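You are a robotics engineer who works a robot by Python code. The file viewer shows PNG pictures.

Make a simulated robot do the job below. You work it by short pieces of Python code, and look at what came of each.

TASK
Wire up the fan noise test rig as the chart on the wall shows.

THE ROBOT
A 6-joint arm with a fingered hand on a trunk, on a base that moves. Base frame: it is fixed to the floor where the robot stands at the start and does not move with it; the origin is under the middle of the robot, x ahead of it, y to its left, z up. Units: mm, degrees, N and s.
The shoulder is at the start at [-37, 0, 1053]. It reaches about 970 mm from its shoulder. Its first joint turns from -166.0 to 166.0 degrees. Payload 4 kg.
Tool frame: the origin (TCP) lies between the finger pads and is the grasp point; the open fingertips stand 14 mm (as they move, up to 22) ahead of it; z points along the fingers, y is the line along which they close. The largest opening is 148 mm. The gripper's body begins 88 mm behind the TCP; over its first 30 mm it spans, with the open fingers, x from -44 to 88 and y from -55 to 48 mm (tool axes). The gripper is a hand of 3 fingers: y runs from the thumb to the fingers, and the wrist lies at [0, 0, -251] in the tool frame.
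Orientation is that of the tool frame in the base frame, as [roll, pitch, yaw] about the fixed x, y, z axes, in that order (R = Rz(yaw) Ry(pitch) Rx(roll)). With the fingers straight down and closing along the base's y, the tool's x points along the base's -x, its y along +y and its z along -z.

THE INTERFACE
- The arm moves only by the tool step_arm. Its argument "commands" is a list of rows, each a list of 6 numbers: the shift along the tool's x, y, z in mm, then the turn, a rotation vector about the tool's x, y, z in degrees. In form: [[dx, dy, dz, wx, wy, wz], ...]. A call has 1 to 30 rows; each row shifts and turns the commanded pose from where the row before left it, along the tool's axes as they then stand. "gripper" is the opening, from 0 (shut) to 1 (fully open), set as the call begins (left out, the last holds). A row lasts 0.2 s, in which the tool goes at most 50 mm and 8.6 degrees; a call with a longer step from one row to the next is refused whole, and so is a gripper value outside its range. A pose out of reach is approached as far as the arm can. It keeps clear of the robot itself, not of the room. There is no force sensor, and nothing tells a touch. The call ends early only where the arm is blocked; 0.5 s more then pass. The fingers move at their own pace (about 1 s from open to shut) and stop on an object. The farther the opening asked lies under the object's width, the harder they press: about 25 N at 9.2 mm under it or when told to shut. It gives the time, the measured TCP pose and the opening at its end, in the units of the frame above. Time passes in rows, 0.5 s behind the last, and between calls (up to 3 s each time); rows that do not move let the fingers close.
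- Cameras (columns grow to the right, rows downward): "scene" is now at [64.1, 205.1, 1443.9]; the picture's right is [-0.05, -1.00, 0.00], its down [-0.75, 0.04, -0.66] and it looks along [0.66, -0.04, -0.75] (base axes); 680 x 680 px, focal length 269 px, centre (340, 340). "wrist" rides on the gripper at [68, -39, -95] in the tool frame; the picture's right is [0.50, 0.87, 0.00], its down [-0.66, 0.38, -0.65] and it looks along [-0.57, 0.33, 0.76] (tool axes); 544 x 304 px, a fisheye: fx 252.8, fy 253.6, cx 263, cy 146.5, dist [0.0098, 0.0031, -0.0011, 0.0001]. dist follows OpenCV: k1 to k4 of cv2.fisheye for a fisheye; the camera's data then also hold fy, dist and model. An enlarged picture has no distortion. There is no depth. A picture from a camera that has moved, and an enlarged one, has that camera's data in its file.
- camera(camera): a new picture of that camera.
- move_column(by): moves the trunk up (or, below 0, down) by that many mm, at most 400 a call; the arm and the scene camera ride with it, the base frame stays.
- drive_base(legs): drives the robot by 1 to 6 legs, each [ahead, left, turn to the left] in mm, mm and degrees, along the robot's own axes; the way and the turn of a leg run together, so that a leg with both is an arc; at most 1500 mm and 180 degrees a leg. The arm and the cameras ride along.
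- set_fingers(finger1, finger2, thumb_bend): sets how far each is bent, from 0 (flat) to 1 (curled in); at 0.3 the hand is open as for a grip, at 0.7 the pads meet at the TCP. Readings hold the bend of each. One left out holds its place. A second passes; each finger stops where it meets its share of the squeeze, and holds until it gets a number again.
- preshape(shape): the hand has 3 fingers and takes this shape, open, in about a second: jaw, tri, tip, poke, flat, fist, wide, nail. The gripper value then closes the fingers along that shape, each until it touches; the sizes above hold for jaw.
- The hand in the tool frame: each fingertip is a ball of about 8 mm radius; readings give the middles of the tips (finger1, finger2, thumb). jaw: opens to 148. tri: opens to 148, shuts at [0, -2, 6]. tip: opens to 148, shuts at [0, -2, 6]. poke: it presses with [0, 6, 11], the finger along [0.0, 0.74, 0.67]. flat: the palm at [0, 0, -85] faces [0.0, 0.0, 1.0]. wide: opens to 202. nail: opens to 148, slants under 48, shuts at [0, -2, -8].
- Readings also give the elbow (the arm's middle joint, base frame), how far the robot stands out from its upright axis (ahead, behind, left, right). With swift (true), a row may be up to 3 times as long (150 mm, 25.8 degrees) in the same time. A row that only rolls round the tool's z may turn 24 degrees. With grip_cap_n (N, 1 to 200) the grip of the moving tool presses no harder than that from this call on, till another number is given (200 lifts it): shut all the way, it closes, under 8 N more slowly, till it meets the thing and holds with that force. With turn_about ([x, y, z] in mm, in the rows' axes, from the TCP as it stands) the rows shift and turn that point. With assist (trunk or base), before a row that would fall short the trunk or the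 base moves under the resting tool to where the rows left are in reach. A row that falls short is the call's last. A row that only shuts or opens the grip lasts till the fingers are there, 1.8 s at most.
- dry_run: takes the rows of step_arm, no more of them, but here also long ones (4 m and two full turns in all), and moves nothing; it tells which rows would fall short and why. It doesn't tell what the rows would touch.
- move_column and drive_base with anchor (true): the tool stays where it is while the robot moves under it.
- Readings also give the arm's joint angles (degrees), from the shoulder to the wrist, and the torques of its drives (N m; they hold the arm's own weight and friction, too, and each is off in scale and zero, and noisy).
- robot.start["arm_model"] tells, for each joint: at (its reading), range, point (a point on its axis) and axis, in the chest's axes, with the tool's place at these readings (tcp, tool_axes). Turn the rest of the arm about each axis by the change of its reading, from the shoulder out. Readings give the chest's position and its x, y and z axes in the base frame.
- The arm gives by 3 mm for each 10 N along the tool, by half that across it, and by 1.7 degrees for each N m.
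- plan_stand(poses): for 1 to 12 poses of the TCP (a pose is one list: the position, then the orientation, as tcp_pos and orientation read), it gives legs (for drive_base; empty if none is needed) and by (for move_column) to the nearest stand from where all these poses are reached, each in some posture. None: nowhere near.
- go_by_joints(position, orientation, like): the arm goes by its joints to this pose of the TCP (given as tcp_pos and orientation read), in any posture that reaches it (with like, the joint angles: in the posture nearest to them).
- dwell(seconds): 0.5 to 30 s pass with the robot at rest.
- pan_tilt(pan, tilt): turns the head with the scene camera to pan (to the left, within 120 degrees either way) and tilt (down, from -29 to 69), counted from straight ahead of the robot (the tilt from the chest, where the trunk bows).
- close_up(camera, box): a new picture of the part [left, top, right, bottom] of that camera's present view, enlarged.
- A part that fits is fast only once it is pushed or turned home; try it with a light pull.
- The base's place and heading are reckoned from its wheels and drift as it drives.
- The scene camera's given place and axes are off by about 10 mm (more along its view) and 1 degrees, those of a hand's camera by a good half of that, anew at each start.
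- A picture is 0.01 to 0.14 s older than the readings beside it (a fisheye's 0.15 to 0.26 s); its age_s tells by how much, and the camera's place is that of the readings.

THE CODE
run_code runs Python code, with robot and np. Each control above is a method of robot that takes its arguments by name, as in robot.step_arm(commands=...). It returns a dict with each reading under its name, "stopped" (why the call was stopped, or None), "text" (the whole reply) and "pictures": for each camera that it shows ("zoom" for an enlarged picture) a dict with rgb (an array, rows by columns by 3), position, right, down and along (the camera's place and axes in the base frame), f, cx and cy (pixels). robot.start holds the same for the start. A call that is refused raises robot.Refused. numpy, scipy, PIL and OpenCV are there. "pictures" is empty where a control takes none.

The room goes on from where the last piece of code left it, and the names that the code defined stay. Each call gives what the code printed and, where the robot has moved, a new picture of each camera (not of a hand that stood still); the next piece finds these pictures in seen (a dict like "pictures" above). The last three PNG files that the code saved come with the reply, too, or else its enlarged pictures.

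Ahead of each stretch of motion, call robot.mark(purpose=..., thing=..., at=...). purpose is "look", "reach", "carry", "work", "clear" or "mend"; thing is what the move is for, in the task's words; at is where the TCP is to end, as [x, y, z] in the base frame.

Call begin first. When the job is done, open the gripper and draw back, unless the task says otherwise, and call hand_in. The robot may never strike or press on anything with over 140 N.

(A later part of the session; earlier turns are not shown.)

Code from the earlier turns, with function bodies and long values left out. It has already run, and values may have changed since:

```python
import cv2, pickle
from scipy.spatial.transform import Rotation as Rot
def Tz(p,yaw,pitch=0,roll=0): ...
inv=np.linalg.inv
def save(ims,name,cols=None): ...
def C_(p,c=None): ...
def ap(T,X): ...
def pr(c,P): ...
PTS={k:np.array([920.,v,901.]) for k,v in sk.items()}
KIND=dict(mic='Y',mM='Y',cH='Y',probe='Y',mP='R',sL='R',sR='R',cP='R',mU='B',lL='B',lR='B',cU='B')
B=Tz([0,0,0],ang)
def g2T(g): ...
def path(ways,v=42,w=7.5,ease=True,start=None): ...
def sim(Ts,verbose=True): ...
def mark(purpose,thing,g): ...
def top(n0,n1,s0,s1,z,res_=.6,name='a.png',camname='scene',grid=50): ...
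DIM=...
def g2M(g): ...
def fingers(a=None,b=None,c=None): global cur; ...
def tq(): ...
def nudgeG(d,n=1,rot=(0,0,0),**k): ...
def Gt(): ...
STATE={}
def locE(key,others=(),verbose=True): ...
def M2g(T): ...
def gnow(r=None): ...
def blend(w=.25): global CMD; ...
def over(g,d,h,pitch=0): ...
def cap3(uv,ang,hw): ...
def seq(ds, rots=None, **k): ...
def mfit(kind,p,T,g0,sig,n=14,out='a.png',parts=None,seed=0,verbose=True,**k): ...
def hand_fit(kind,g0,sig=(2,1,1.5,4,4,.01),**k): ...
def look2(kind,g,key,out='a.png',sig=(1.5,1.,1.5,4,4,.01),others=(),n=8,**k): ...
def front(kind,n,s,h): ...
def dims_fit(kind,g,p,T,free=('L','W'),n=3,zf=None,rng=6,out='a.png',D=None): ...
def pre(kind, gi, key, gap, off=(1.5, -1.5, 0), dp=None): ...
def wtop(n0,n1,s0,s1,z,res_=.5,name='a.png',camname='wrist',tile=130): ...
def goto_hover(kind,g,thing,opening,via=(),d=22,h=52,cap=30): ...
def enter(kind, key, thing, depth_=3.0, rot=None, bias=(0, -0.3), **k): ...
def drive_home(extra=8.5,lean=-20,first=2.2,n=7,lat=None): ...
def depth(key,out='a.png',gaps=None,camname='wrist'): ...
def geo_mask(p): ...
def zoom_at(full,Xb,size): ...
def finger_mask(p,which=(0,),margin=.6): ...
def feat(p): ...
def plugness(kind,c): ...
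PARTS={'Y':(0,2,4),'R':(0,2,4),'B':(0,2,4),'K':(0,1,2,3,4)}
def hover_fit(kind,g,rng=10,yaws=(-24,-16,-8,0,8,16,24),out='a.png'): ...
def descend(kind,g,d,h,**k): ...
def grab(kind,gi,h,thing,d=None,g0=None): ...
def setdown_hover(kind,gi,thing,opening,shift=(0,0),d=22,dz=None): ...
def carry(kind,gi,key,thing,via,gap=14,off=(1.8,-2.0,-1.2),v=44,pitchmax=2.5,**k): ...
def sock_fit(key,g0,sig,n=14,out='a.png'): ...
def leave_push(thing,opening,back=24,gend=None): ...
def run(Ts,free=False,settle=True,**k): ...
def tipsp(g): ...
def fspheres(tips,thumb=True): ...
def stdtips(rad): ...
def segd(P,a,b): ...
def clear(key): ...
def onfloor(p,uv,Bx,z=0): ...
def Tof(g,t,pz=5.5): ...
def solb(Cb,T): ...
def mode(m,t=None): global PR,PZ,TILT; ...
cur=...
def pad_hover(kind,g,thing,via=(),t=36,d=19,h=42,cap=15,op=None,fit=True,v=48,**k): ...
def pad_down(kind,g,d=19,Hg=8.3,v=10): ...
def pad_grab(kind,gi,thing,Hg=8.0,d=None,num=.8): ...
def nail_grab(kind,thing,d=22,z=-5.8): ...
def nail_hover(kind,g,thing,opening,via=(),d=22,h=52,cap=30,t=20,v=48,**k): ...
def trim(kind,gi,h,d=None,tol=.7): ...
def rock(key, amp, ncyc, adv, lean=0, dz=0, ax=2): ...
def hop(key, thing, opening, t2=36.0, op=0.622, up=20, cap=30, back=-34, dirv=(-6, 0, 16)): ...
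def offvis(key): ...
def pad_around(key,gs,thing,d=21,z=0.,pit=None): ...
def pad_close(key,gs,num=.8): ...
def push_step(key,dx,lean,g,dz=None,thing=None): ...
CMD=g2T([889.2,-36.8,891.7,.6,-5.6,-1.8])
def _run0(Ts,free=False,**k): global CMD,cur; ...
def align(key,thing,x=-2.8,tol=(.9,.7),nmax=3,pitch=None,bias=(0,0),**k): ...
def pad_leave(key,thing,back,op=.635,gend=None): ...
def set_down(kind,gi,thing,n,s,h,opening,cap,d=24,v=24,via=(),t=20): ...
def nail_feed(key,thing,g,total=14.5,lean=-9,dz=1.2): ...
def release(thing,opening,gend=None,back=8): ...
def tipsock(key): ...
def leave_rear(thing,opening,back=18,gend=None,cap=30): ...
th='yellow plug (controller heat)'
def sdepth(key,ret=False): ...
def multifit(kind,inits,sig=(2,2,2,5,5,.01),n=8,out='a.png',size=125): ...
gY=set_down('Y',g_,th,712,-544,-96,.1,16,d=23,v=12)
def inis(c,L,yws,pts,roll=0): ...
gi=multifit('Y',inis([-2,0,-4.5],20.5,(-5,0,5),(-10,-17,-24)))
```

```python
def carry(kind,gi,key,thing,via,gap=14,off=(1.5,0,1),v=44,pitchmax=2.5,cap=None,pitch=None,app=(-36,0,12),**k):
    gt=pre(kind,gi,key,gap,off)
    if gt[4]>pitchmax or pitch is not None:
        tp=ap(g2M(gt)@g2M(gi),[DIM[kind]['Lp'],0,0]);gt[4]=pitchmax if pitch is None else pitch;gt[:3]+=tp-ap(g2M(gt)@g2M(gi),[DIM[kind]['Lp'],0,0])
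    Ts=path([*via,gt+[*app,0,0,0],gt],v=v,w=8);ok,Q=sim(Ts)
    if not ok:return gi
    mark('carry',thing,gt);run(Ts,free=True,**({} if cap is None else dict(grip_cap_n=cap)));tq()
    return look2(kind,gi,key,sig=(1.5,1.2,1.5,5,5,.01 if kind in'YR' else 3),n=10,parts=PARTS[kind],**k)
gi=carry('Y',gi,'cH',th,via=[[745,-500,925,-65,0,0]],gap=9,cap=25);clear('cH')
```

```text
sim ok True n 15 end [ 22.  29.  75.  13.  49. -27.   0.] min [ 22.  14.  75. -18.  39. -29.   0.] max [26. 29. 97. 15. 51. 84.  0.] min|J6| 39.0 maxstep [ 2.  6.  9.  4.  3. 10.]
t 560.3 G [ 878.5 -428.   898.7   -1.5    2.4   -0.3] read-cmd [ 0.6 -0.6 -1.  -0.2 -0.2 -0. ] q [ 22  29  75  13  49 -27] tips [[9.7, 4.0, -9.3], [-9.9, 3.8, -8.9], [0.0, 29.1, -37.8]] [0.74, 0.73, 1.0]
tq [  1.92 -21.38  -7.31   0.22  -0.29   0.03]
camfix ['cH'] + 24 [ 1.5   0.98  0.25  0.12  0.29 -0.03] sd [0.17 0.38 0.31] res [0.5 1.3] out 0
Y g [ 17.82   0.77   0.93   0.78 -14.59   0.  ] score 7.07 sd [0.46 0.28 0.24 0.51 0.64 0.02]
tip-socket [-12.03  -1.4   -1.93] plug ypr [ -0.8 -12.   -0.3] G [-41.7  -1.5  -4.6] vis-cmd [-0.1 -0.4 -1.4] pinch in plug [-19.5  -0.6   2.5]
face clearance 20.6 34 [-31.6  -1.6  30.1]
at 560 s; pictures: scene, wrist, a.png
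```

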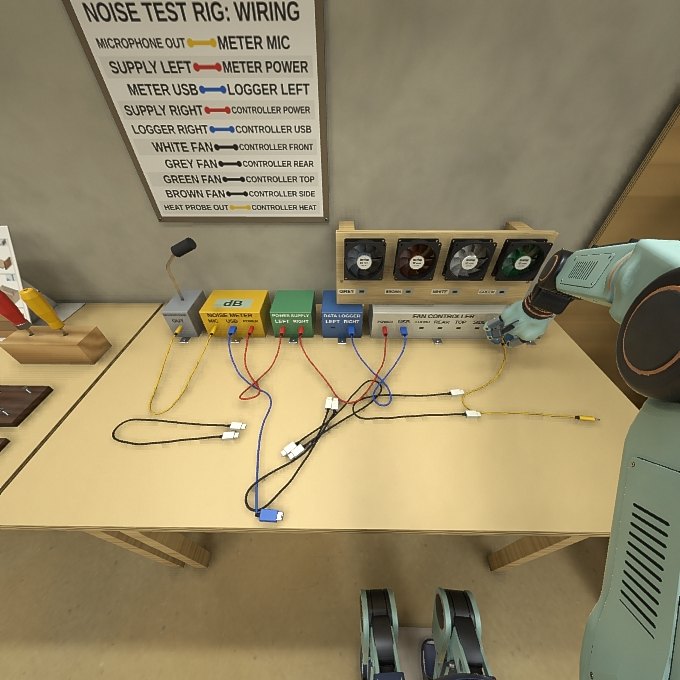

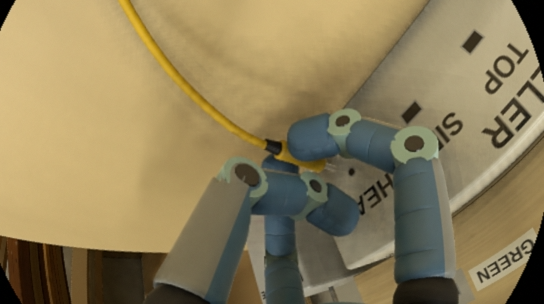

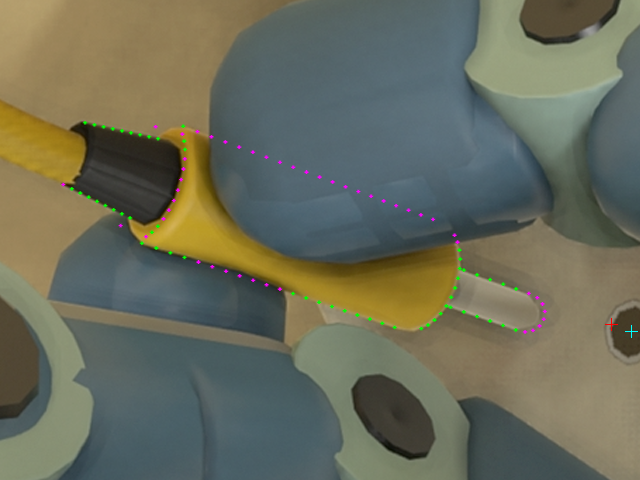

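```python
gi=align('cH',th,pitch=-8);clear('cH')
```

```text
move [9.12 1.4  4.  ]
t 561.2 G [ 887.6 -426.6  902.7   -1.5    6.4   -0.4] read-cmd [-0.3 -0.6 -1.1 -0.1  0.1 -0. ] q [ 21  33  66  10  57 -23] tips [[9.7, 4.0, -9.3], [-9.9, 3.8, -8.9], [0.0, 29.1, -37.8]] [0.74, 0.73, 1.0]
camfix [] + 27 [1.78 0.93 0.64 0.01 0.06 0.04] sd [0.16 0.17 0.29] res [0.4 1.5] out 0
Y g [ 17.92   0.76   1.04   1.26 -15.46   0.  ] score 7.71 sd [0.41 0.26 0.22 0.49 0.61 0.02]
tip-socket [-1.66 -0.82  1.4 ] plug ypr [-0.4 -8.9 -0.3] G [-31.5  -1.    0.5] vis-cmd [ 0.9 -1.3 -0.3] pinch in plug [-19.6  -0.4   2.7]
move [-1.14  0.82 -1.4 ]
t 562.0 G [ 886.4 -425.8  901.3   -1.5    6.4   -0.4] read-cmd [ 0.7 -0.8 -1.4 -0.1  0.1 -0. ] q [ 21  32  67  10  57 -23] tips [[9.7, 4.0, -9.3], [-9.9, 3.8, -8.9], [0.0, 29.1, -37.8]] [0.74, 0.73, 1.0]
camfix [] + 27 [ 0.56  0.81  1.6   0.09  0.06 -0.11] sd [0.16 0.17 0.29] res [0.5 2.3] out 0
Y g [ 17.73   0.71   0.98   0.02 -14.09   0.  ] score 7.32 sd [0.42 0.27 0.22 0.36 0.47 0.02]
tip-socket [-3.33 -0.19  1.13] plug ypr [-1.6 -7.6 -0.5] G [-33.   -0.    0.6] vis-cmd [ 0.6 -1.2  1.1] pinch in plug [-19.4  -0.8   2.3]
move [ 0.54 -0.63 -1.13]
t 562.7 G [ 887.  -426.4  900.2    0.1    6.4   -0.4] read-cmd [ 0.1  0.1 -0.3 -0.2 -0.  -0. ] q [ 21  32  67  10  57 -25] tips [[9.7, 4.0, -9.3], [-9.9, 3.8, -8.9], [0.0, 29.1, -37.8]] [0.74, 0.73, 1.0]
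camfix [] + 30 [ 2.13  0.78  0.05  0.03  0.1  -0.13] sd [0.15 0.17 0.29] res [0.5 2.2] out 0
Y g [ 17.57   0.79   1.05  -0.31 -13.71   0.  ] score 7.33 sd [0.41 0.27 0.22 0.34 0.43 0.02]
tip-socket [-3.31  0.91  0.02] plug ypr [-0.4 -7.3 -0.5] G [-32.8   0.3  -0.6] vis-cmd [ 0.2 -0.2  1.1] pinch in plug [-19.3  -1.    2. ]
tq [  1.56 -22.08  -7.68   0.13  -0.19   0.08]
face clearance 9.4 34 [-20.4   0.5  33.3]
at 563 s; pictures: scene, wrist, a.png
```

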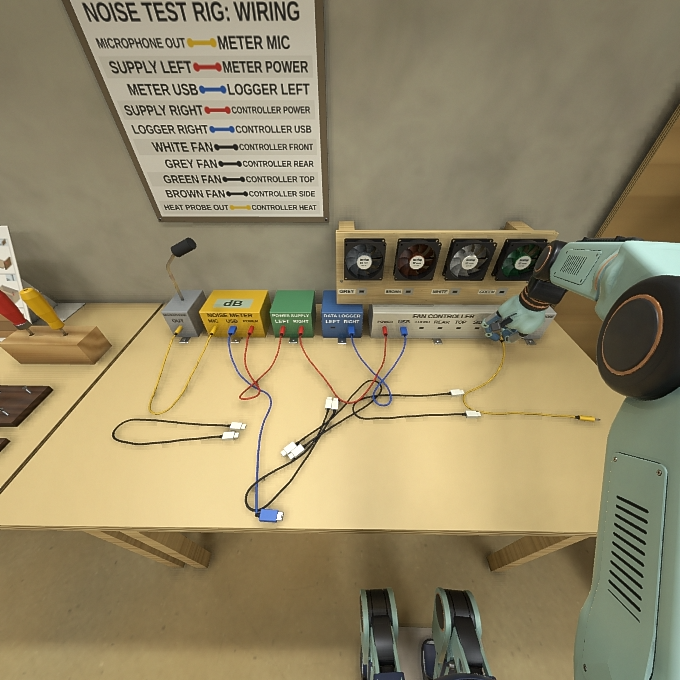

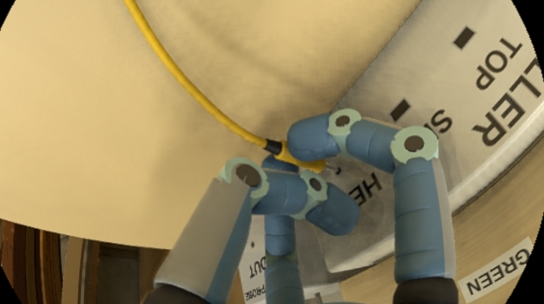

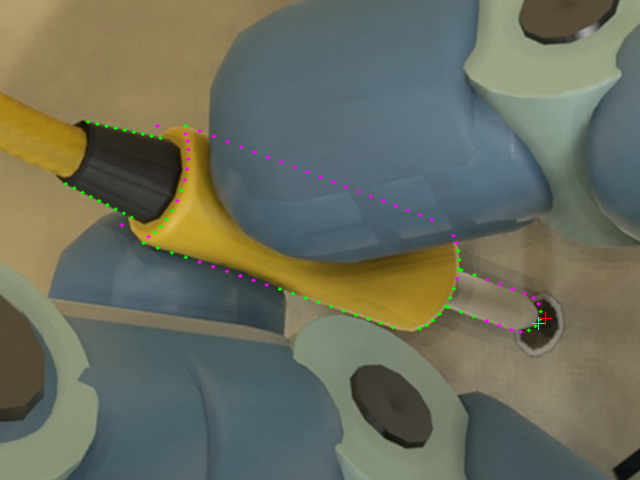

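```python
mark('work',th,gnow()+[23,0,6,0,-20,0])
seq([[1.8,-.7,0],[2.2,0,0],[2,0,1.],[1.6,0,1.4],[1.2,0,1.2]],[(0,0,0)]*3+[(0,-1.5,0)]*2);tq()
gi=look2('Y',gi+[-.5,0,-1.5,0,5,0],'cH',sig=(2,1,1.5,3,4,.01),n=12,parts=PARTS['Y']);clear('cH')
```

```text
t 564.2 G [ 895.8 -427.1  903.8    0.1    3.4   -0.4] read-cmd [-2.4  0.1 -0.1 -0.1  0.2 -0.1] q [ 21  32  68  12  54 -26] tips [[10.8, 1.8, -9.4], [-9.9, 1.3, -8.0], [0.0, 29.1, -37.8]] [0.74, 0.74, 1.0]
tq [  0.81 -23.07  -8.92   0.49  -1.18   0.04]
camfix [] + 29 [ 1.33  0.1   0.65  0.06  0.19 -0.13] sd [0.14 0.16 0.29] res [0.5 1.3] out 0
Y g [ 15.68   1.13  -0.75   1.37 -10.16   0.  ] score 7.09 sd [0.46 0.3  0.26 0.41 0.51 0.02]
tip-socket [2.14 0.79 0.84] plug ypr [ 1.2 -6.3 -0.4] G [-25.4  -0.5   1.3] vis-cmd [-1.2 -0.3 -0.6] pinch in plug [-19.5  -0.2   1.5]
face clearance 3.6 34 [-14.6  -0.3  35.7]
at 564 s; pictures: scene, wrist, a.png
```

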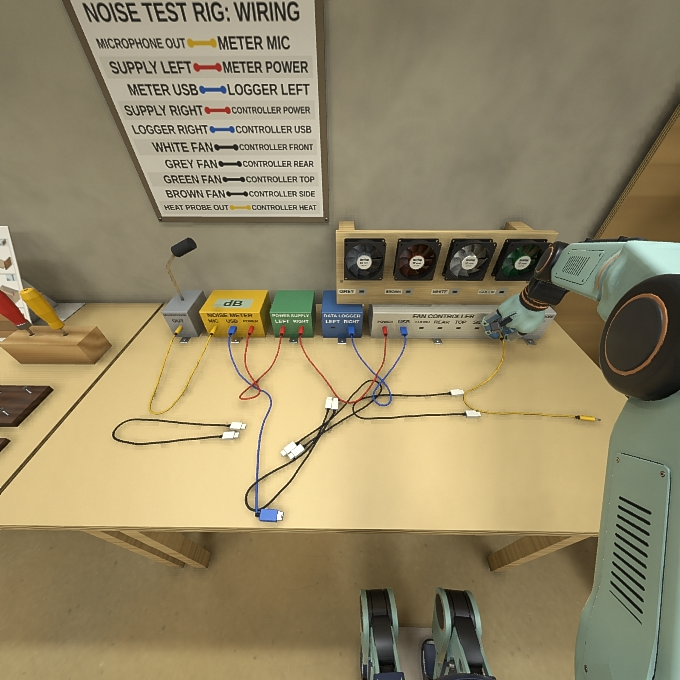

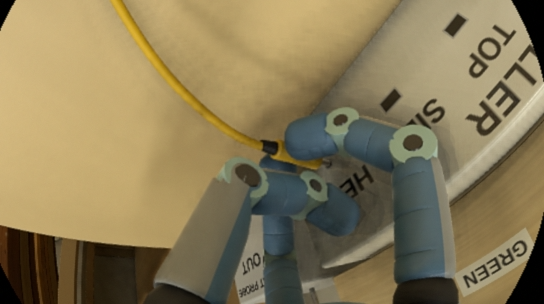

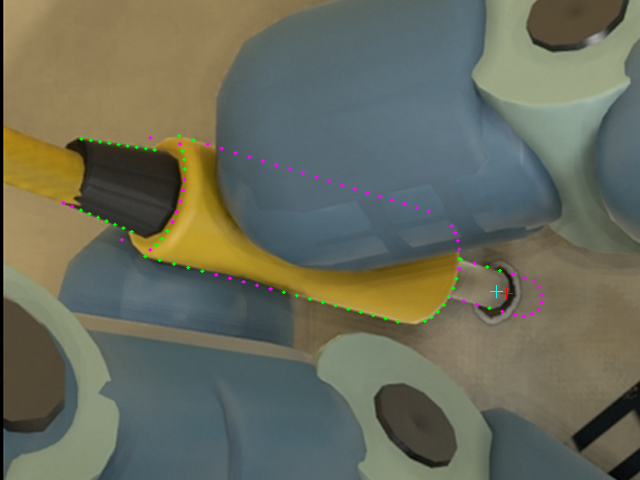

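```python
import functools
def drive_home(extra=8.5,lean=-20,first=2.2,n=7,lat=None,cap=None):
    kind=KIND[STATE['key']];D=DIM[kind];gap=D['Lp']-D.get('c',0)-STATE['tip'][0]
    q=STATE['q'];pin=ap(STATE['M'],[q[0],0,0])-PTS[STATE['key']];lat=-pin*[0,1,1] if lat is None else np.r_[0,lat];print('gap',round(gap,1),'lat',lat.round(1))
    tp=ap(inv(Gt()),np.array(cur['fingertips']))[:2].mean(0)+[-2,0,-1.5];total=gap+extra
    T=CMD.copy();Gp=ap(T@Gt(),tp);Ts=[T]
    for f,x in [(0,first)]+[(i/n,first+(total-first)*i/n) for i in range(1,n+1)]:
        R=Rot.from_rotvec(B[:3,:3]@np.radians([0,lean,0])*f).as_matrix();E=np.eye(4);E[:3,:3]=R;E[:3,3]=Gp-R@Gp+B[:3,:3]@(np.array([x,0,0])+lat*(.8 if f==0 else 1));Ts.append(E@T)
    if not sim(Ts,False)[0]:print('LIMIT');sim(Ts);return
    run(Ts,**({} if cap is None else dict(grip_cap_n=cap)));tq();return depth(STATE['key'])
drive_home(extra=7,lean=-20,first=1.2,n=8,cap=30);clear('cH')
```

```text
gap 9.9 lat [ 0.  -0.1  2.6]
t 566.5 G [ 911.  -427.2  908.3    0.1  -16.6   -0.4] read-cmd [-2.9 -0.  -2.   0.3  0.1 -0.4] q [ 23  26  86  39  27 -52] tips [[10.5, -0.2, -10.6], [-10.5, -1.0, -9.6], [0.4, 27.4, -41.0]] [0.74, 0.74, 1.0]
tq [  0.07 -23.16 -11.32   1.03  -1.64   0.04]
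cH gap 5.22 on axis 4.78 g [-5.2  0.1  0.6  0.9  1.9  0. ] score 6.9 G [-10.6  -0.7   6.1] tips [[-15.9, 9.8, 2.9], [-16.0, -11.2, 1.8]] nlab 24
face clearance 0.2 4 [-10.7  29.   14.3]
at 567 s; pictures: scene, wrist, a.png
```

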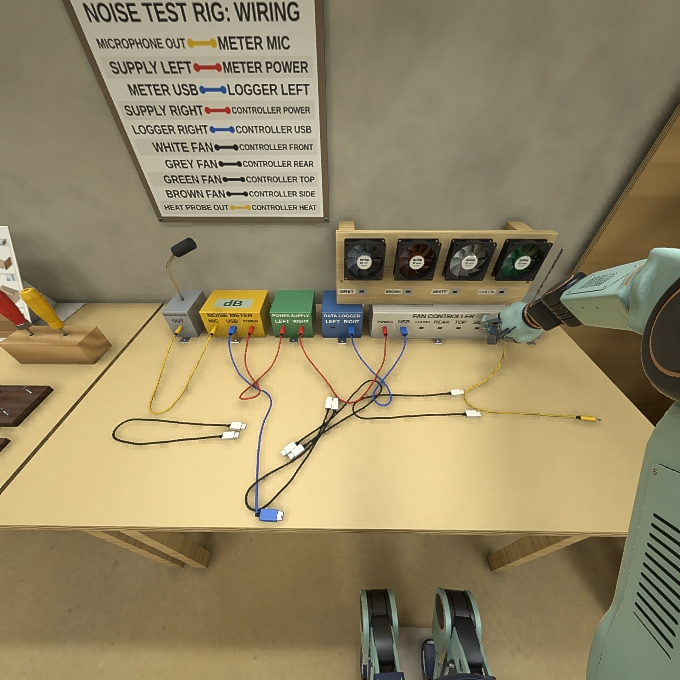

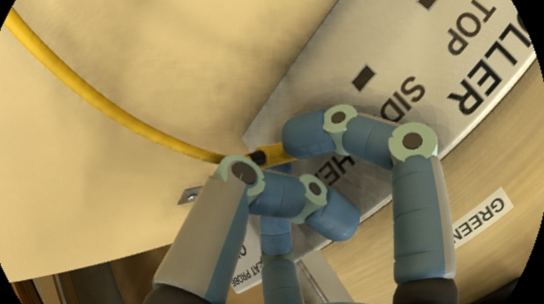

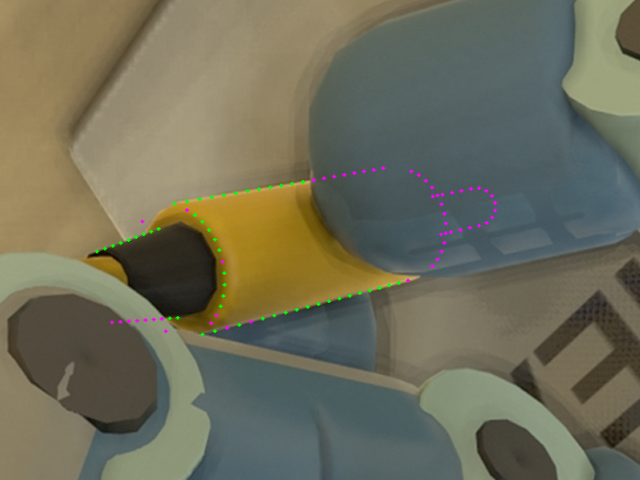

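```python
def slide_back(key,thing,gap,unload=4.5,dy=0,dz=None,lean=0,cap=1.5,behind=6.5,v=4.5):
    kind=KIND[key];t=ap(STATE['GB']@inv(Gt()),np.array(cur['fingertips']))[:2].mean(0)-PTS[key]
    dx=-(gap+DIM[kind]['L']+behind)-t[0]-unload;dz=-t[2]*.8 if dz is None else dz;n=int(np.ceil(-dx/v));print('dx',round(dx,1),'dz',round(dz,1))
    mark('work',thing,gnow()+[dx,dy,dz,0,lean,0])
    seq([[-2,0,0]]+[[(dx+2)/n,dy/n,dz/n]]*n,[(0,0,0)]+[(0,lean/n,0)]*n,grip_cap_n=cap);tq();return tipsock(key)
def rear_push(key,thing,dx,t=None,cap=30,dz=0,lean=0,mk=True):
    lat=np.zeros(3) if t is None else -t.mean(0)*[0,.8,.8];n=int(np.ceil(dx/2.4))
    if mk:mark('work',thing,gnow()+[dx,0,0,0,lean,0])
    seq([np.array([dx/n,0,dz/n])+(lat*(.65 if i==0 else .35) if i<2 else 0) for i in range(n)],[(0,lean/n,0)]*n,grip_cap_n=cap);tq();return tipsock(key)
t=slide_back('cH',th,5)
```

```text
dx -28.0 dz -1.9
t 568.8 G [ 882.9 -427.2  906.4    0.1  -16.6   -0.4] read-cmd [ 0.5 -0.2 -0.7  0.2 -0.  -0.4] q [ 24  22  93  44  26 -58] tips [[10.9, 2.0, -10.0], [-10.3, 1.7, -10.3], [-0.5, 27.1, -41.9]] [0.74, 0.74, 1.0]
tq [  1.59 -18.97  -7.45   0.15  -0.28   0.1 ]
G [-35.7  -0.2   5.3] tips [[-38.9, 10.6, 2.8], [-39.3, -10.6, 3.1]] mid [-39.1   0.    2.9] 30
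at 569 s; pictures: scene, wrist, a.png
```

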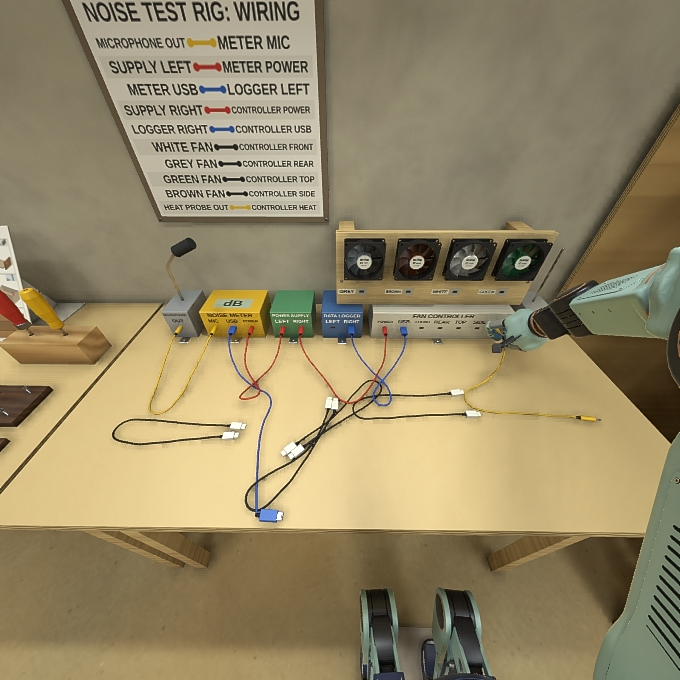

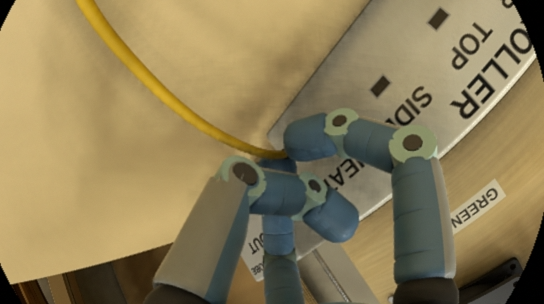

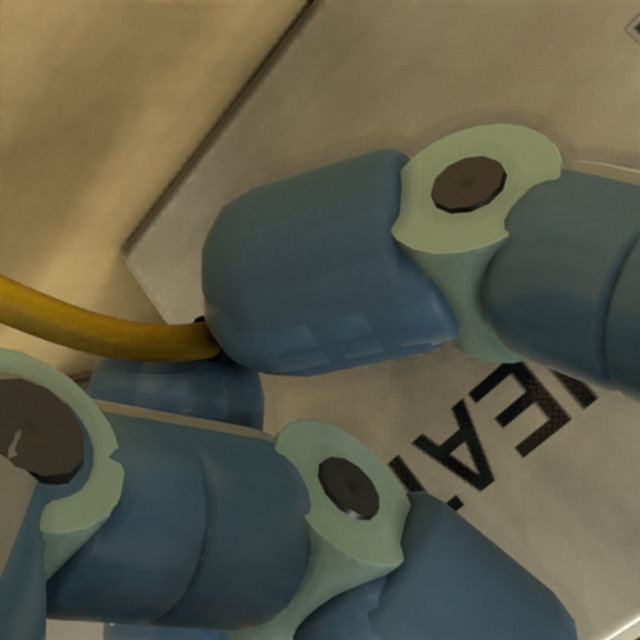

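```python
mark('work',th,gnow()+[19,0,-3,0,0,0])
seq([[-.3,0,-2.6],[0,0,-.4]]+[[2.3,0,0]]*8,grip_cap_n=30);tq();t=tipsock('cH')
```

```text
t 571.3 G [ 901.  -427.2  903.4    0.1  -16.6   -0.4] read-cmd [-4.7 -0.7  2.2  0.2 -0.  -0.4] q [ 24  24  89  42  26 -55] tips [[10.8, -4.4, -13.5], [-10.5, -2.6, -12.5], [0.2, 28.3, -39.2]] [0.76, 0.76, 1.0]
tq [ -1.7  -20.45 -11.2    1.24  -1.68   0.04]
G [-22.3  -1.3   3.7] tips [[-32.8, 9.4, 0.1], [-30.8, -11.9, 0.7]] mid [-31.8  -1.2   0.4] 29
at 571 s; pictures: scene, wrist, a.png
```

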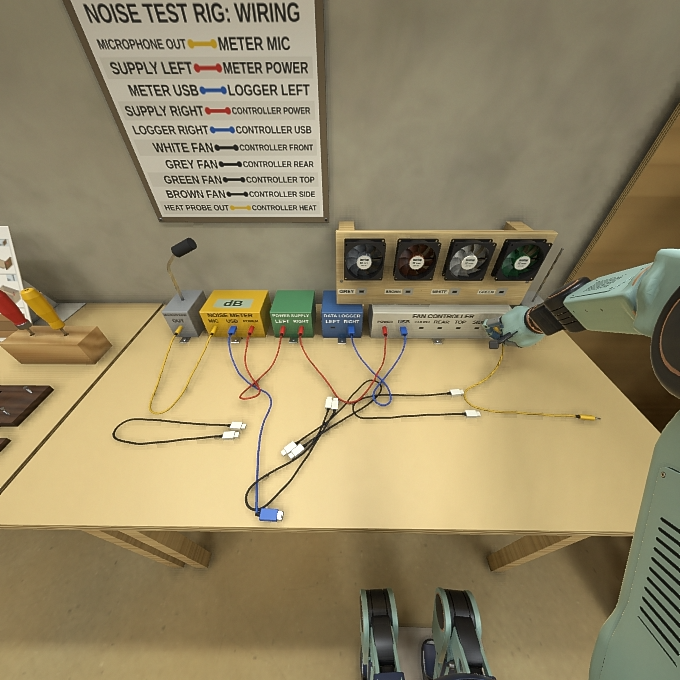

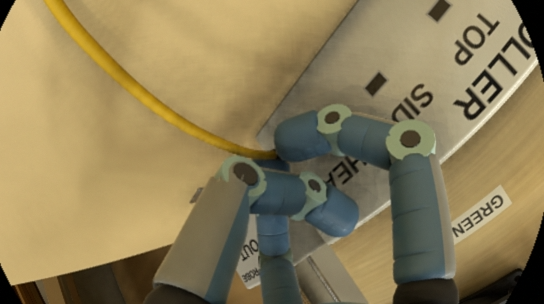

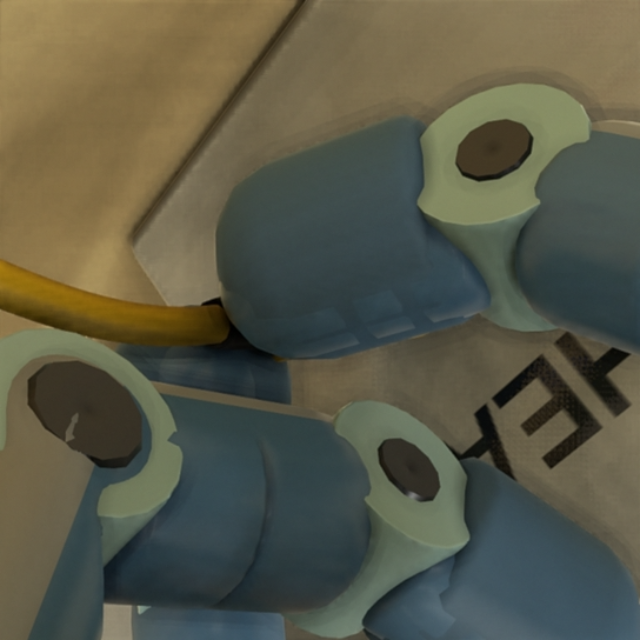

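```python
seq([[2,.5,0]]*2);tq();t=tipsock('cH')
def reliefend(key):
    kind=KIND[key];D=DIM[kind];full,E,fd=locE(key,verbose=False);T=B@inv(E)@Tz(PTS[key],0);p=zoom_at(full,ap(T,[-28,0,0]),91);im=p['rgb'].copy();c=C_(p)
    for gp,col in((0,(0,255,0)),(3,(255,0,255))):
        for a in np.linspace(0,2*np.pi,28):
            for x,r in((D['L']+D['Lr'],D['r2']),(D['L'],D['r1'])):
                u=pr(c,ap(T,[-x-gp,r*np.cos(a),r*np.sin(a)]));cv2.circle(im,(int(u[0]),int(u[1])),1,col,-1)
    save(im,'a.png')
reliefend('cH')
```

```text
t 572.6 G [ 905.  -426.2  903.4    0.1  -16.6   -0.4] read-cmd [-6.2 -1.3  3.   0.2 -0.  -0.4] q [ 23  25  89  41  26 -55] tips [[9.0, -5.0, -14.1], [-9.9, -4.6, -14.2], [0.0, 28.1, -37.6]] [0.77, 0.77, 1.0]
tq [ -2.84 -20.82 -13.09   1.56  -2.11   0.05]
G [-19.7  -0.4   4.1] tips [[-31.0, 8.6, 0.7], [-30.8, -10.3, 1.4]] mid [-30.9  -0.8   1. ] 28
at 573 s; pictures: scene, wrist, a.png
```

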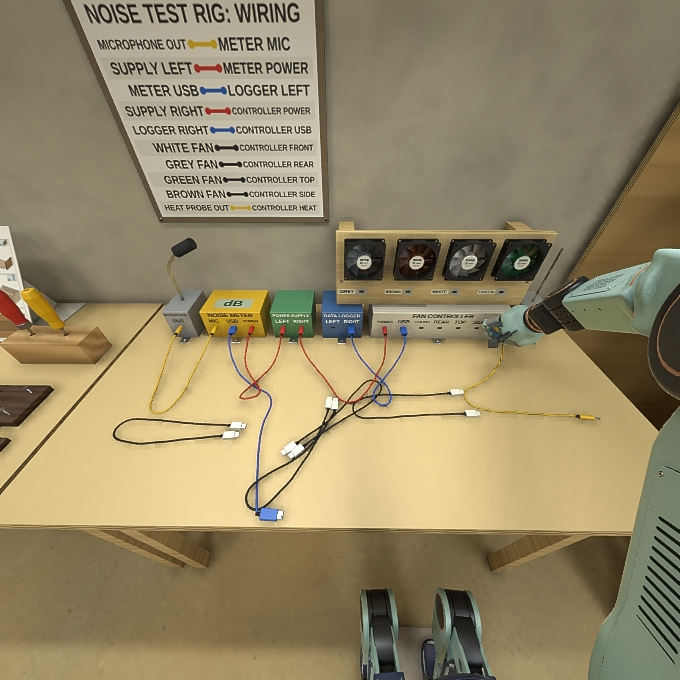

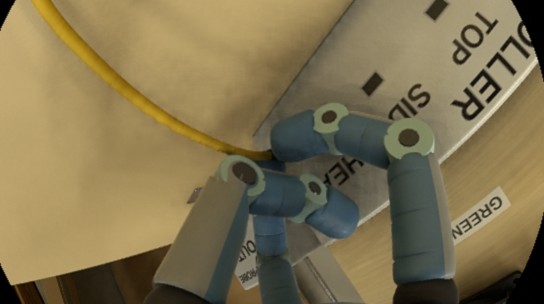

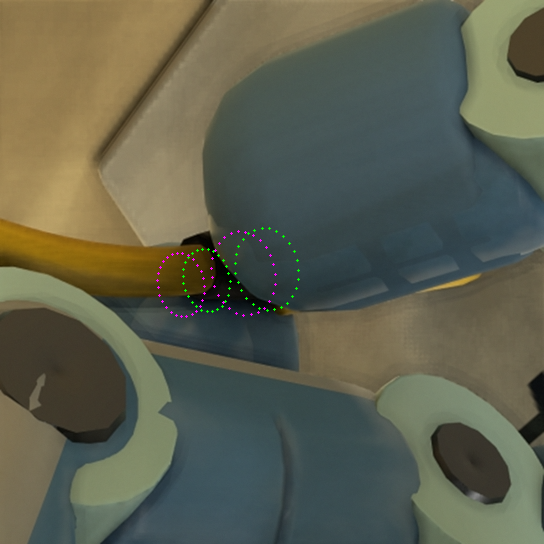

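```python
top(600,800,-640,-240,866,res_=.45,name='a.png');None
```

```text
px->n=800-0.45*y, s=-240-0.45*x
at 573 s; pictures: a.png
```

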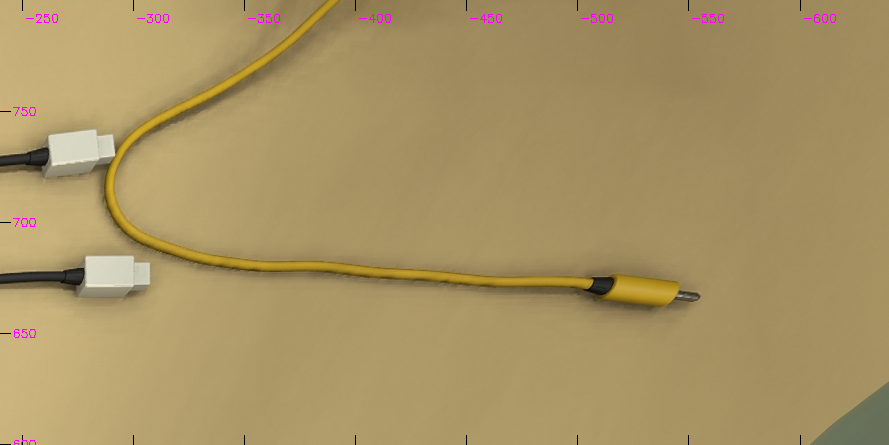

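```python
def leave_to(thing,thing2,kind,g,opening,cap,back=17,via=(),d=23,h=50,t=20,v=42,up=(-8,0,20),**k):
    g0=gnow();mark('clear',thing,g0+[-back-8,0,20,0,0,0])
    n=int(np.ceil(back/7));seq([[-back/n,0,.1]]*n,settle=False,grip_cap_n=1.5);g0=gnow()
    T1=g2T(g0+[-2,0,3,0,0,0]);T2=g2T(g0+[*up,0,3,0]);mode('nail',t);g2=M2g(inv(B)@T2@Gt());gh=over(g,d,h)
    Ts=[CMD,T1,T2]+path([g2+[-22,0,22,0,-g2[4]*.5,0],*via,gh],start=g2,v=v,w=8,ease=False)[1:]
    if not sim(Ts)[0]:return
    mark('reach',thing2,over(g,d,5));run(Ts,gripper=opening,grip_cap_n=cap,free=True,settle=False);fingers(None,1.0,None);blend(.3)
    return hover_fit(kind,g,**k)
th2='yellow plug (heat probe out)'
gY=leave_to(th,th2,'Y',front('Y',669.5,-530,-97),.1,20,via=[[770,-465,950,-45,0,0]]);th=th2
save(sdepth('cH'),'b.png')
```

```text
t 573.6 G [ 888.  -426.2  903.7    0.1  -16.6   -0.4] read-cmd [-0.5  0.3  1.5  0.2 -0.1 -0.4] q [ 24  23  92  43  26 -58] tips [[8.4, -1.4, -10.7], [-10.3, -1.2, -11.9], [0.0, 27.5, -39.4]] [0.75, 0.75, 1.0]
sim ok True n 16 end [ 28.  13. 100. -17.  50.  79.   0.] min [ 24.  11.  87. -17.  26. -58.   0.] max [ 28.  23. 100.  44.  50.  79.   0.] min|J6| 26.0 maxstep [ 1.  3.  3. 12. 10. 11.]
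t 577.2 G [ 670.6 -520.9  916.8  -97.    -0.1    0. ] read-cmd [-0.1  0.6  0.4  0.  -0.4 -0. ] q [ 28  13 100 -18  50  80] tips [[12.9, 7.9, -8.8], [-13.2, 8.1, -8.5], [0.3, -15.0, -8.5]] [0.71, 0.71, 0.6]
t 578.4 G [ 670.6 -520.9  916.8  -97.    -0.1    0. ] read-cmd [ 0.2  0.1  0.4  0.1 -0.4 -0.1] q [ 28  13 100 -18  50  80] tips [[12.9, 7.9, -8.8], [-13.2, 8.1, -8.5], [-0.1, 26.1, -36.3]] [0.71, 0.71, 0.98]
tips in G [[2.2, 12.9, -0.5], [2.5, -13.2, -0.7], [9.9, -0.1, 31.6]]
Y g [ 669.36 -540.19  865.19  -96.96    0.      0.  ] score 7.29 sd [0.23 0.28 0.33 0.11 0.02 0.02]
table by vision 860.2
cH [-1.01 -0.4  -0.    0.05 -2.3   0.  ] 7.9
at 578 s; pictures: scene, wrist, a.png, b.png
```

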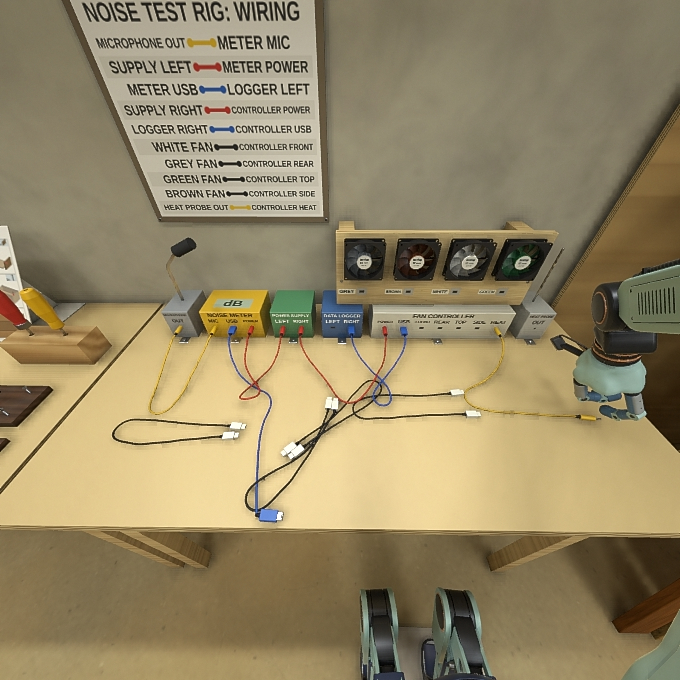

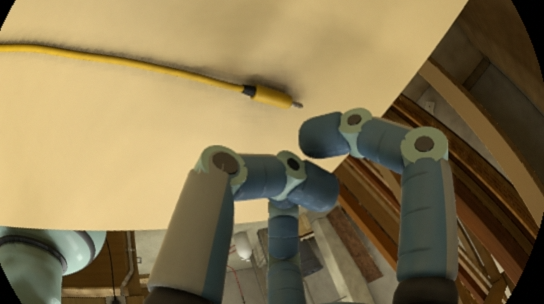

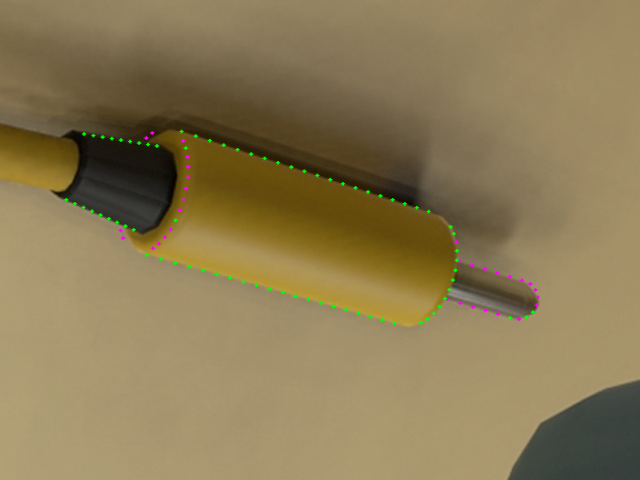

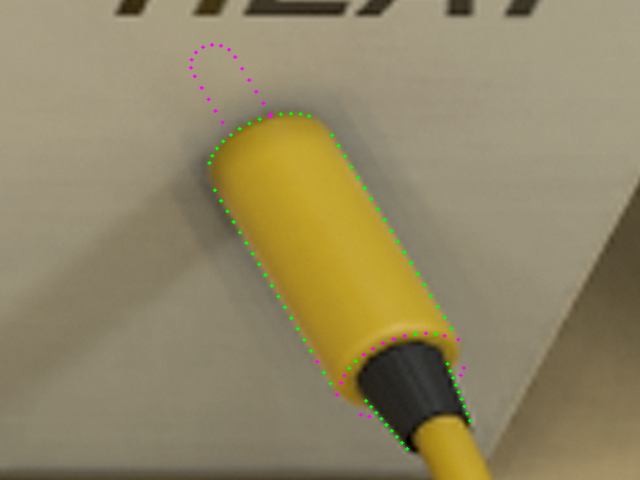

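```python
gi=descend('Y',gY,23.5,6.1)
```

```text
t 580.3 G [ 672.2 -516.9  871.3  -97.     0.    -0. ] read-cmd [-1.1  0.3 -0.8  0.1  0.1 -0.2] q [ 27  17 103 -19  44  83] tips [[12.9, 7.9, -8.8], [-13.2, 8.1, -8.5], [0.3, 26.9, -39.6]] [0.71, 0.71, 1.0]
tq [  1.57 -16.86  -6.36  -0.2   -0.01   0.05]
Y g [21.51  1.65 -3.46  0.1   0.    0.  ] score 6.26 sd [0.38 0.28 0.26 0.18 0.02 0.02]
at 580 s; pictures: scene, wrist, a.png
```

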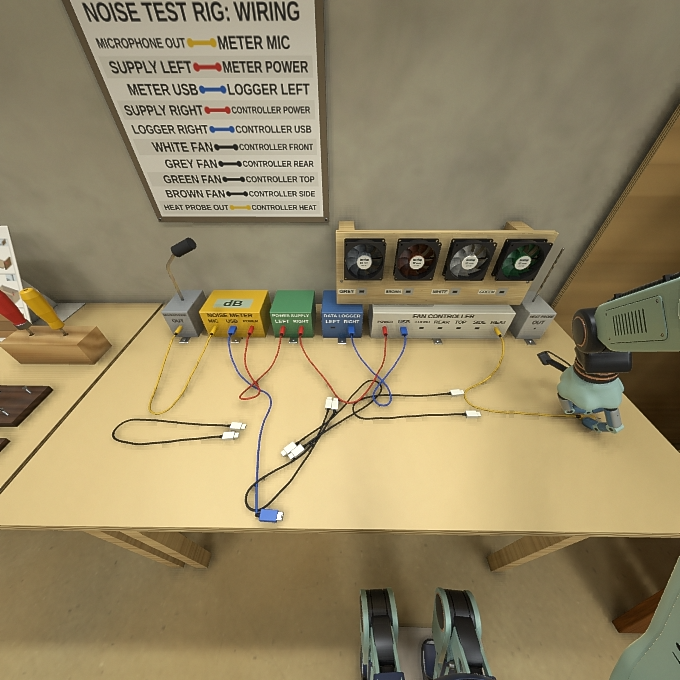

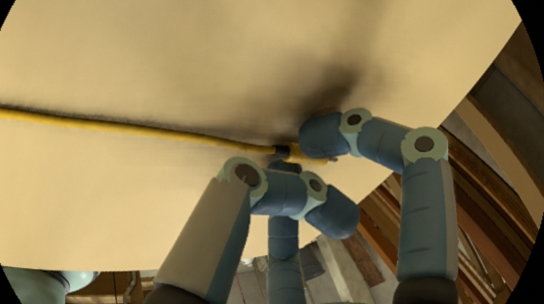

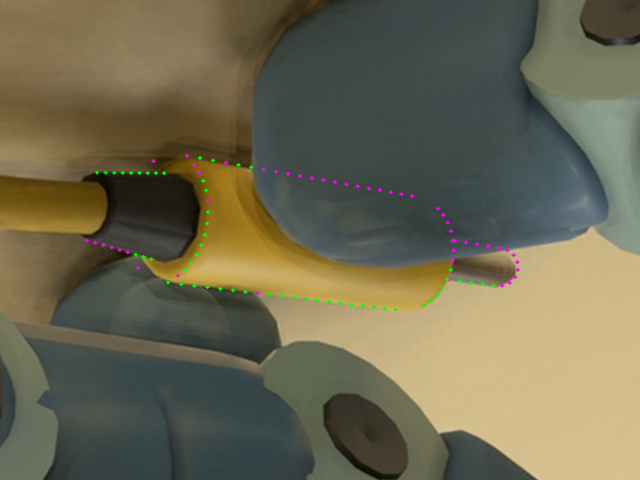

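```python
nudgeG([-1,.7,.9],settle=False);gi=nail_grab('Y',th,d=22.5,z=-3.5)
```

```text
t 581.0 G [ 673.  -516.   872.2  -97.     0.    -0. ] read-cmd [-0.6  0.1  0.1  0.1  0.1 -0.2] q [ 27  17 103 -19  45  83] tips [[12.9, 7.9, -8.8], [-13.2, 8.1, -8.5], [0.3, 26.9, -39.6]] [0.71, 0.71, 1.0]
t 582.2 G [ 673.  -516.   872.2  -97.     0.    -0. ] read-cmd [-0.5 -0.1 -0.   0.1  0.1 -0.2] q [ 27  17 103 -19  45  83] tips [[9.9, 3.4, -8.9], [-10.4, 1.6, -8.7], [0.3, 26.9, -39.6]] [0.74, 0.74, 1.0]
tips in G [[-2.1, 9.9, -1.9], [-3.7, -10.4, -2.7], [9.5, 0.3, 35.0]]
tq [  1.31 -17.03  -6.55  -0.2   -0.06   0.07]
t 583.5 G [ 673.  -516.   888.2  -97.     0.     0. ] read-cmd [-0.3 -1.1  1.7  0.1  0.1 -0.2] q [ 28  15 102 -18  47  82] tips [[9.9, 3.4, -8.9], [-10.4, 1.6, -8.7], [0.4, 27.6, -42.0]] [0.74, 0.74, 1.0]
tq [  1.17 -16.08  -6.81  -0.22  -0.04   0.07]
[[-2.1, 9.9, -1.9], [-3.7, -10.4, -2.7], [9.4, 0.4, 37.5]]
Y g [18.91 -2.01 -2.52 -6.34 -5.7   0.  ] score 5.98 sd [0.52 0.36 0.31 0.33 0.47 0.02]
tips in plug [[-22.0, 9.5, 2.8], [-21.5, -10.8, 1.9]]
at 584 s; pictures: scene, wrist, a.png
```

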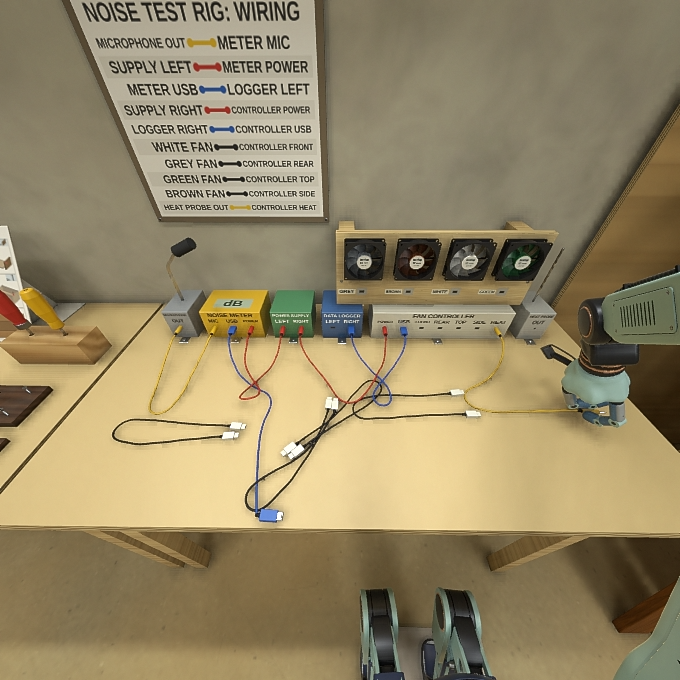

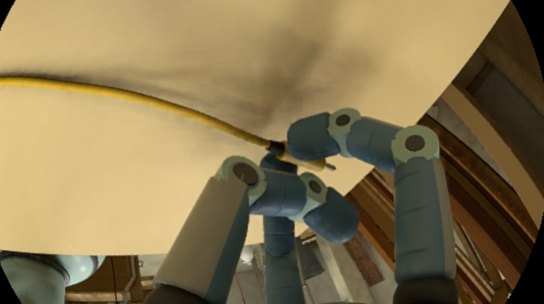

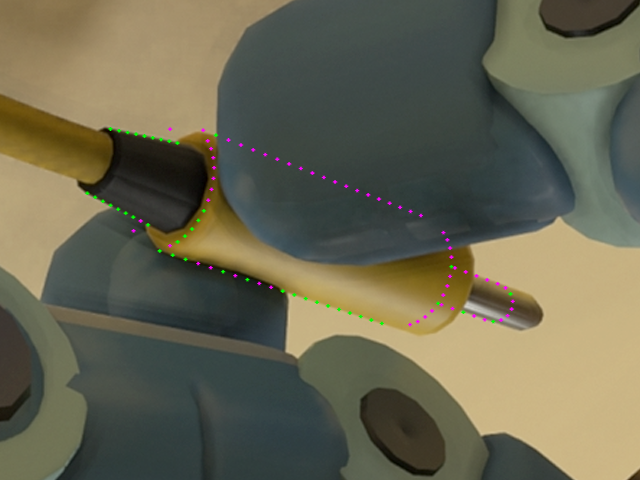

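```python
gi=multifit('Y',inis([-3,0,-4.8],21.5,(-6,-1,4),(-7,-12,-17)),out='b.png')
if abs(gi[3])<10:
    gi=carry('Y',gi,'probe',th,via=[[725,-520,925,-65,0,0]],gap=8,cap=25,pitchmax=4.5);clear('probe')
```

```text
7.04 [ 19.1  -0.3  -0.4  -2.2 -10.8   0. ] [[-21.5, 9.4, 2.5], [-22.5, -11.0, 1.9]]
7.03 [ 19.2  -0.3  -0.4  -2.2 -10.9   0. ] [[-21.5, 9.4, 2.5], [-22.5, -11.0, 1.9]]
7.01 [ 18.9  -0.2  -0.3  -2.4 -10.5   0. ] [[-21.3, 9.2, 2.3], [-22.3, -11.2, 1.6]]
6.91 [18.7 -0.1 -0.2 -3.1 -9.5  0. ] [[-21.3, 8.8, 1.8], [-21.9, -11.5, 1.1]]
sim ok True n 15 end [ 31.  40.  55.  17.  63. -39.   0.] min [ 27.  14.  55. -18.  40. -42.   0.] max [ 35.  40. 102.  19.  63.  82.   0.] min|J6| 40.0 maxstep [ 2.  7. 12.  5.  5. 12.]
t 587.3 G [ 877.8 -532.2  901.3    2.2    4.5    0.5] read-cmd [ 0.2  0.6  0.2 -0.2 -0.1  0.1] q [ 31  40  56  17  62 -38] tips [[9.9, 3.4, -8.9], [-10.4, 1.6, -8.7], [0.6, 28.3, -41.5]] [0.74, 0.74, 1.0]
tq [  2.21 -23.97  -7.52   0.28  -0.28   0.01]
camfix ['probe'] + 15 [ 1.67  0.67  1.09  0.01  0.01 -0.02] sd [0.22 0.46 0.4 ] res [0.4 1. ] out 0
Y g [ 18.94  -0.62   1.31  -3.51 -14.8    0.  ] score 6.64 sd [0.49 0.31 0.25 0.49 0.7  0.02]
tip-socket [-11.13   0.33   2.59] plug ypr [ -1.5 -10.5   0.2] G [-42.    0.6   0.5] vis-cmd [0.2 0.9 1.1] pinch in plug [-22.  -1.   2.]
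face clearance 19.8 34 [-30.8   0.7  34.8]
at 587 s; pictures: scene, wrist, b.png, a.png
```

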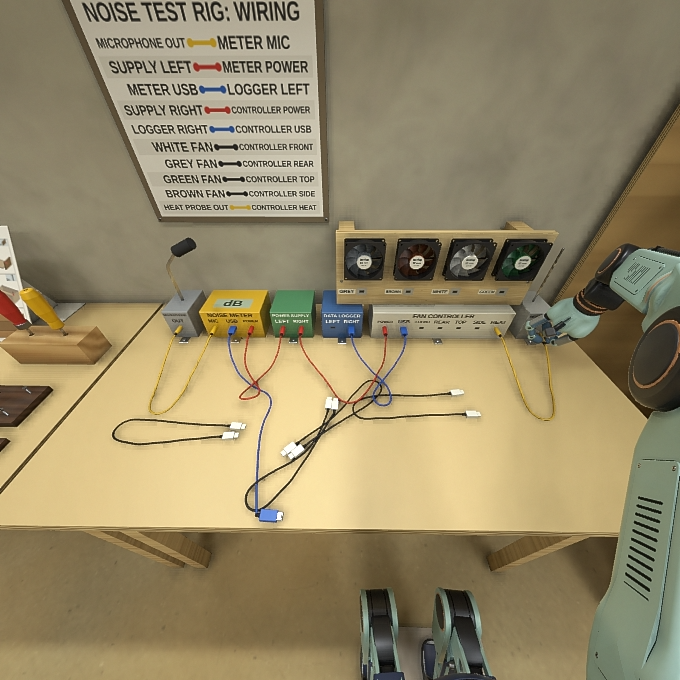

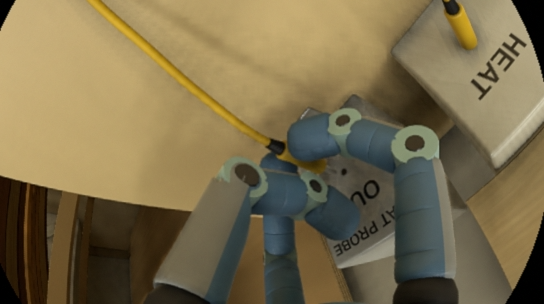

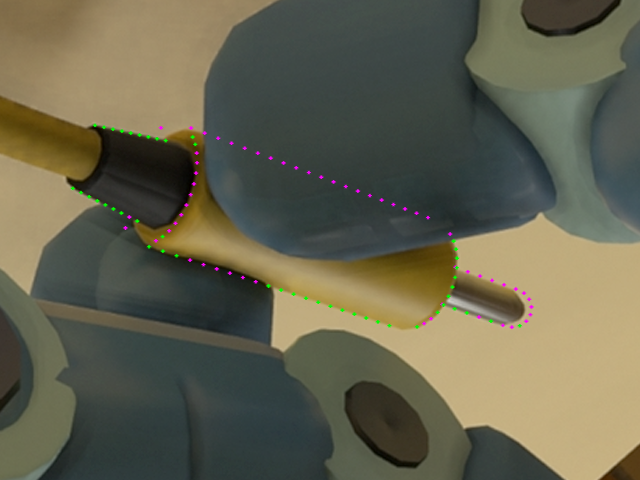

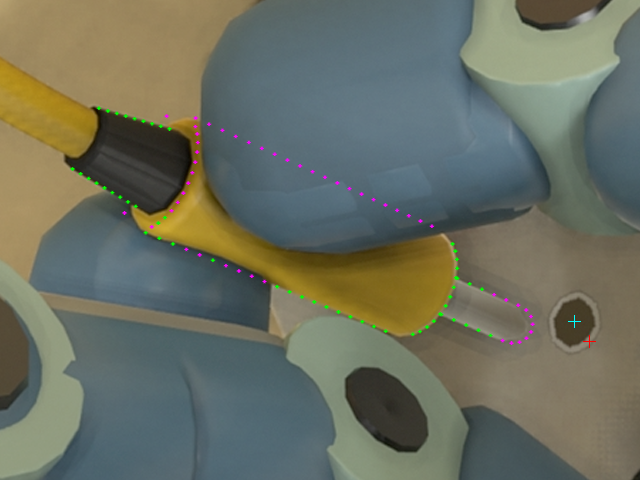

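```python
gi=align('probe',th,pitch=-8,tol=(1.,1.));clear('probe')
S_=dict(STATE);depth('cH',out='b.png');STATE.update(S_)
```

```text
move [ 8.27 -1.15 -1.26]
t 588.2 G [ 886.1 -533.3  900.1    3.7    6.9    0.6] read-cmd [-0.7  0.4  1.5 -0.1  0.2  0.2] q [ 31  44  47  15  69 -38] tips [[9.9, 3.4, -8.9], [-10.4, 1.6, -8.7], [-0.5, 28.3, -40.3]] [0.74, 0.74, 1.0]
camfix ['probe'] + 13 [ 1.22  1.18  1.28  0.11 -0.05  0.02] sd [0.24 0.45 0.37] res [0.4 1. ] out 0
Y g [ 18.57  -0.43   1.48  -4.04 -14.14   0.  ] score 6.52 sd [0.45 0.29 0.23 0.33 0.49 0.02]
tip-socket [-3.29 -1.34  0.96] plug ypr [-0.4 -7.1  0.1] G [-33.9  -2.    0.3] vis-cmd [ 0.1 -0.6  2.1] pinch in plug [-21.7  -1.3   1.5]
move [ 0.49  1.34 -0.96]
t 588.8 G [ 886.6 -532.   899.1    3.7    6.9    0.6] read-cmd [ 0.7 -1.2  1.4 -0.1  0.1  0.2] q [ 30  44  47  15  69 -37] tips [[9.9, 3.4, -8.9], [-10.4, 1.6, -8.7], [-0.5, 28.5, -41.5]] [0.74, 0.74, 1.0]
camfix [] + 12 [ 1.    1.33  0.04  0.04  0.02 -0.08] sd [0.23 0.47 0.39] res [0.4 1.4] out 0
Y g [ 18.43  -0.34   1.54  -4.14 -13.95   0.  ] score 6.65 sd [0.44 0.28 0.23 0.32 0.46 0.02]
tip-socket [-2.39 -0.16 -0.79] plug ypr [-0.6 -6.9  0.1] G [-32.8  -0.9  -1.5] vis-cmd [ 0.6 -0.8  1.3] pinch in plug [-21.6  -1.4   1.4]
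tq [  2.35 -24.56  -7.57   0.22  -0.19   0.02]
face clearance 9.1 34 [-20.1  -0.4  32.2]
cH gap 0.05 on axis 0.17 g [-0.1  0.4  0.1 -1.8 -2.8  0. ] score 7.1 G [ -32.8 -105.9   -1.5] tips [[-35.7, -96.1, -3.1], [-36.1, -116.5, -3.9]] nlab 12
at 589 s; pictures: scene, wrist, a.png, b.png
```

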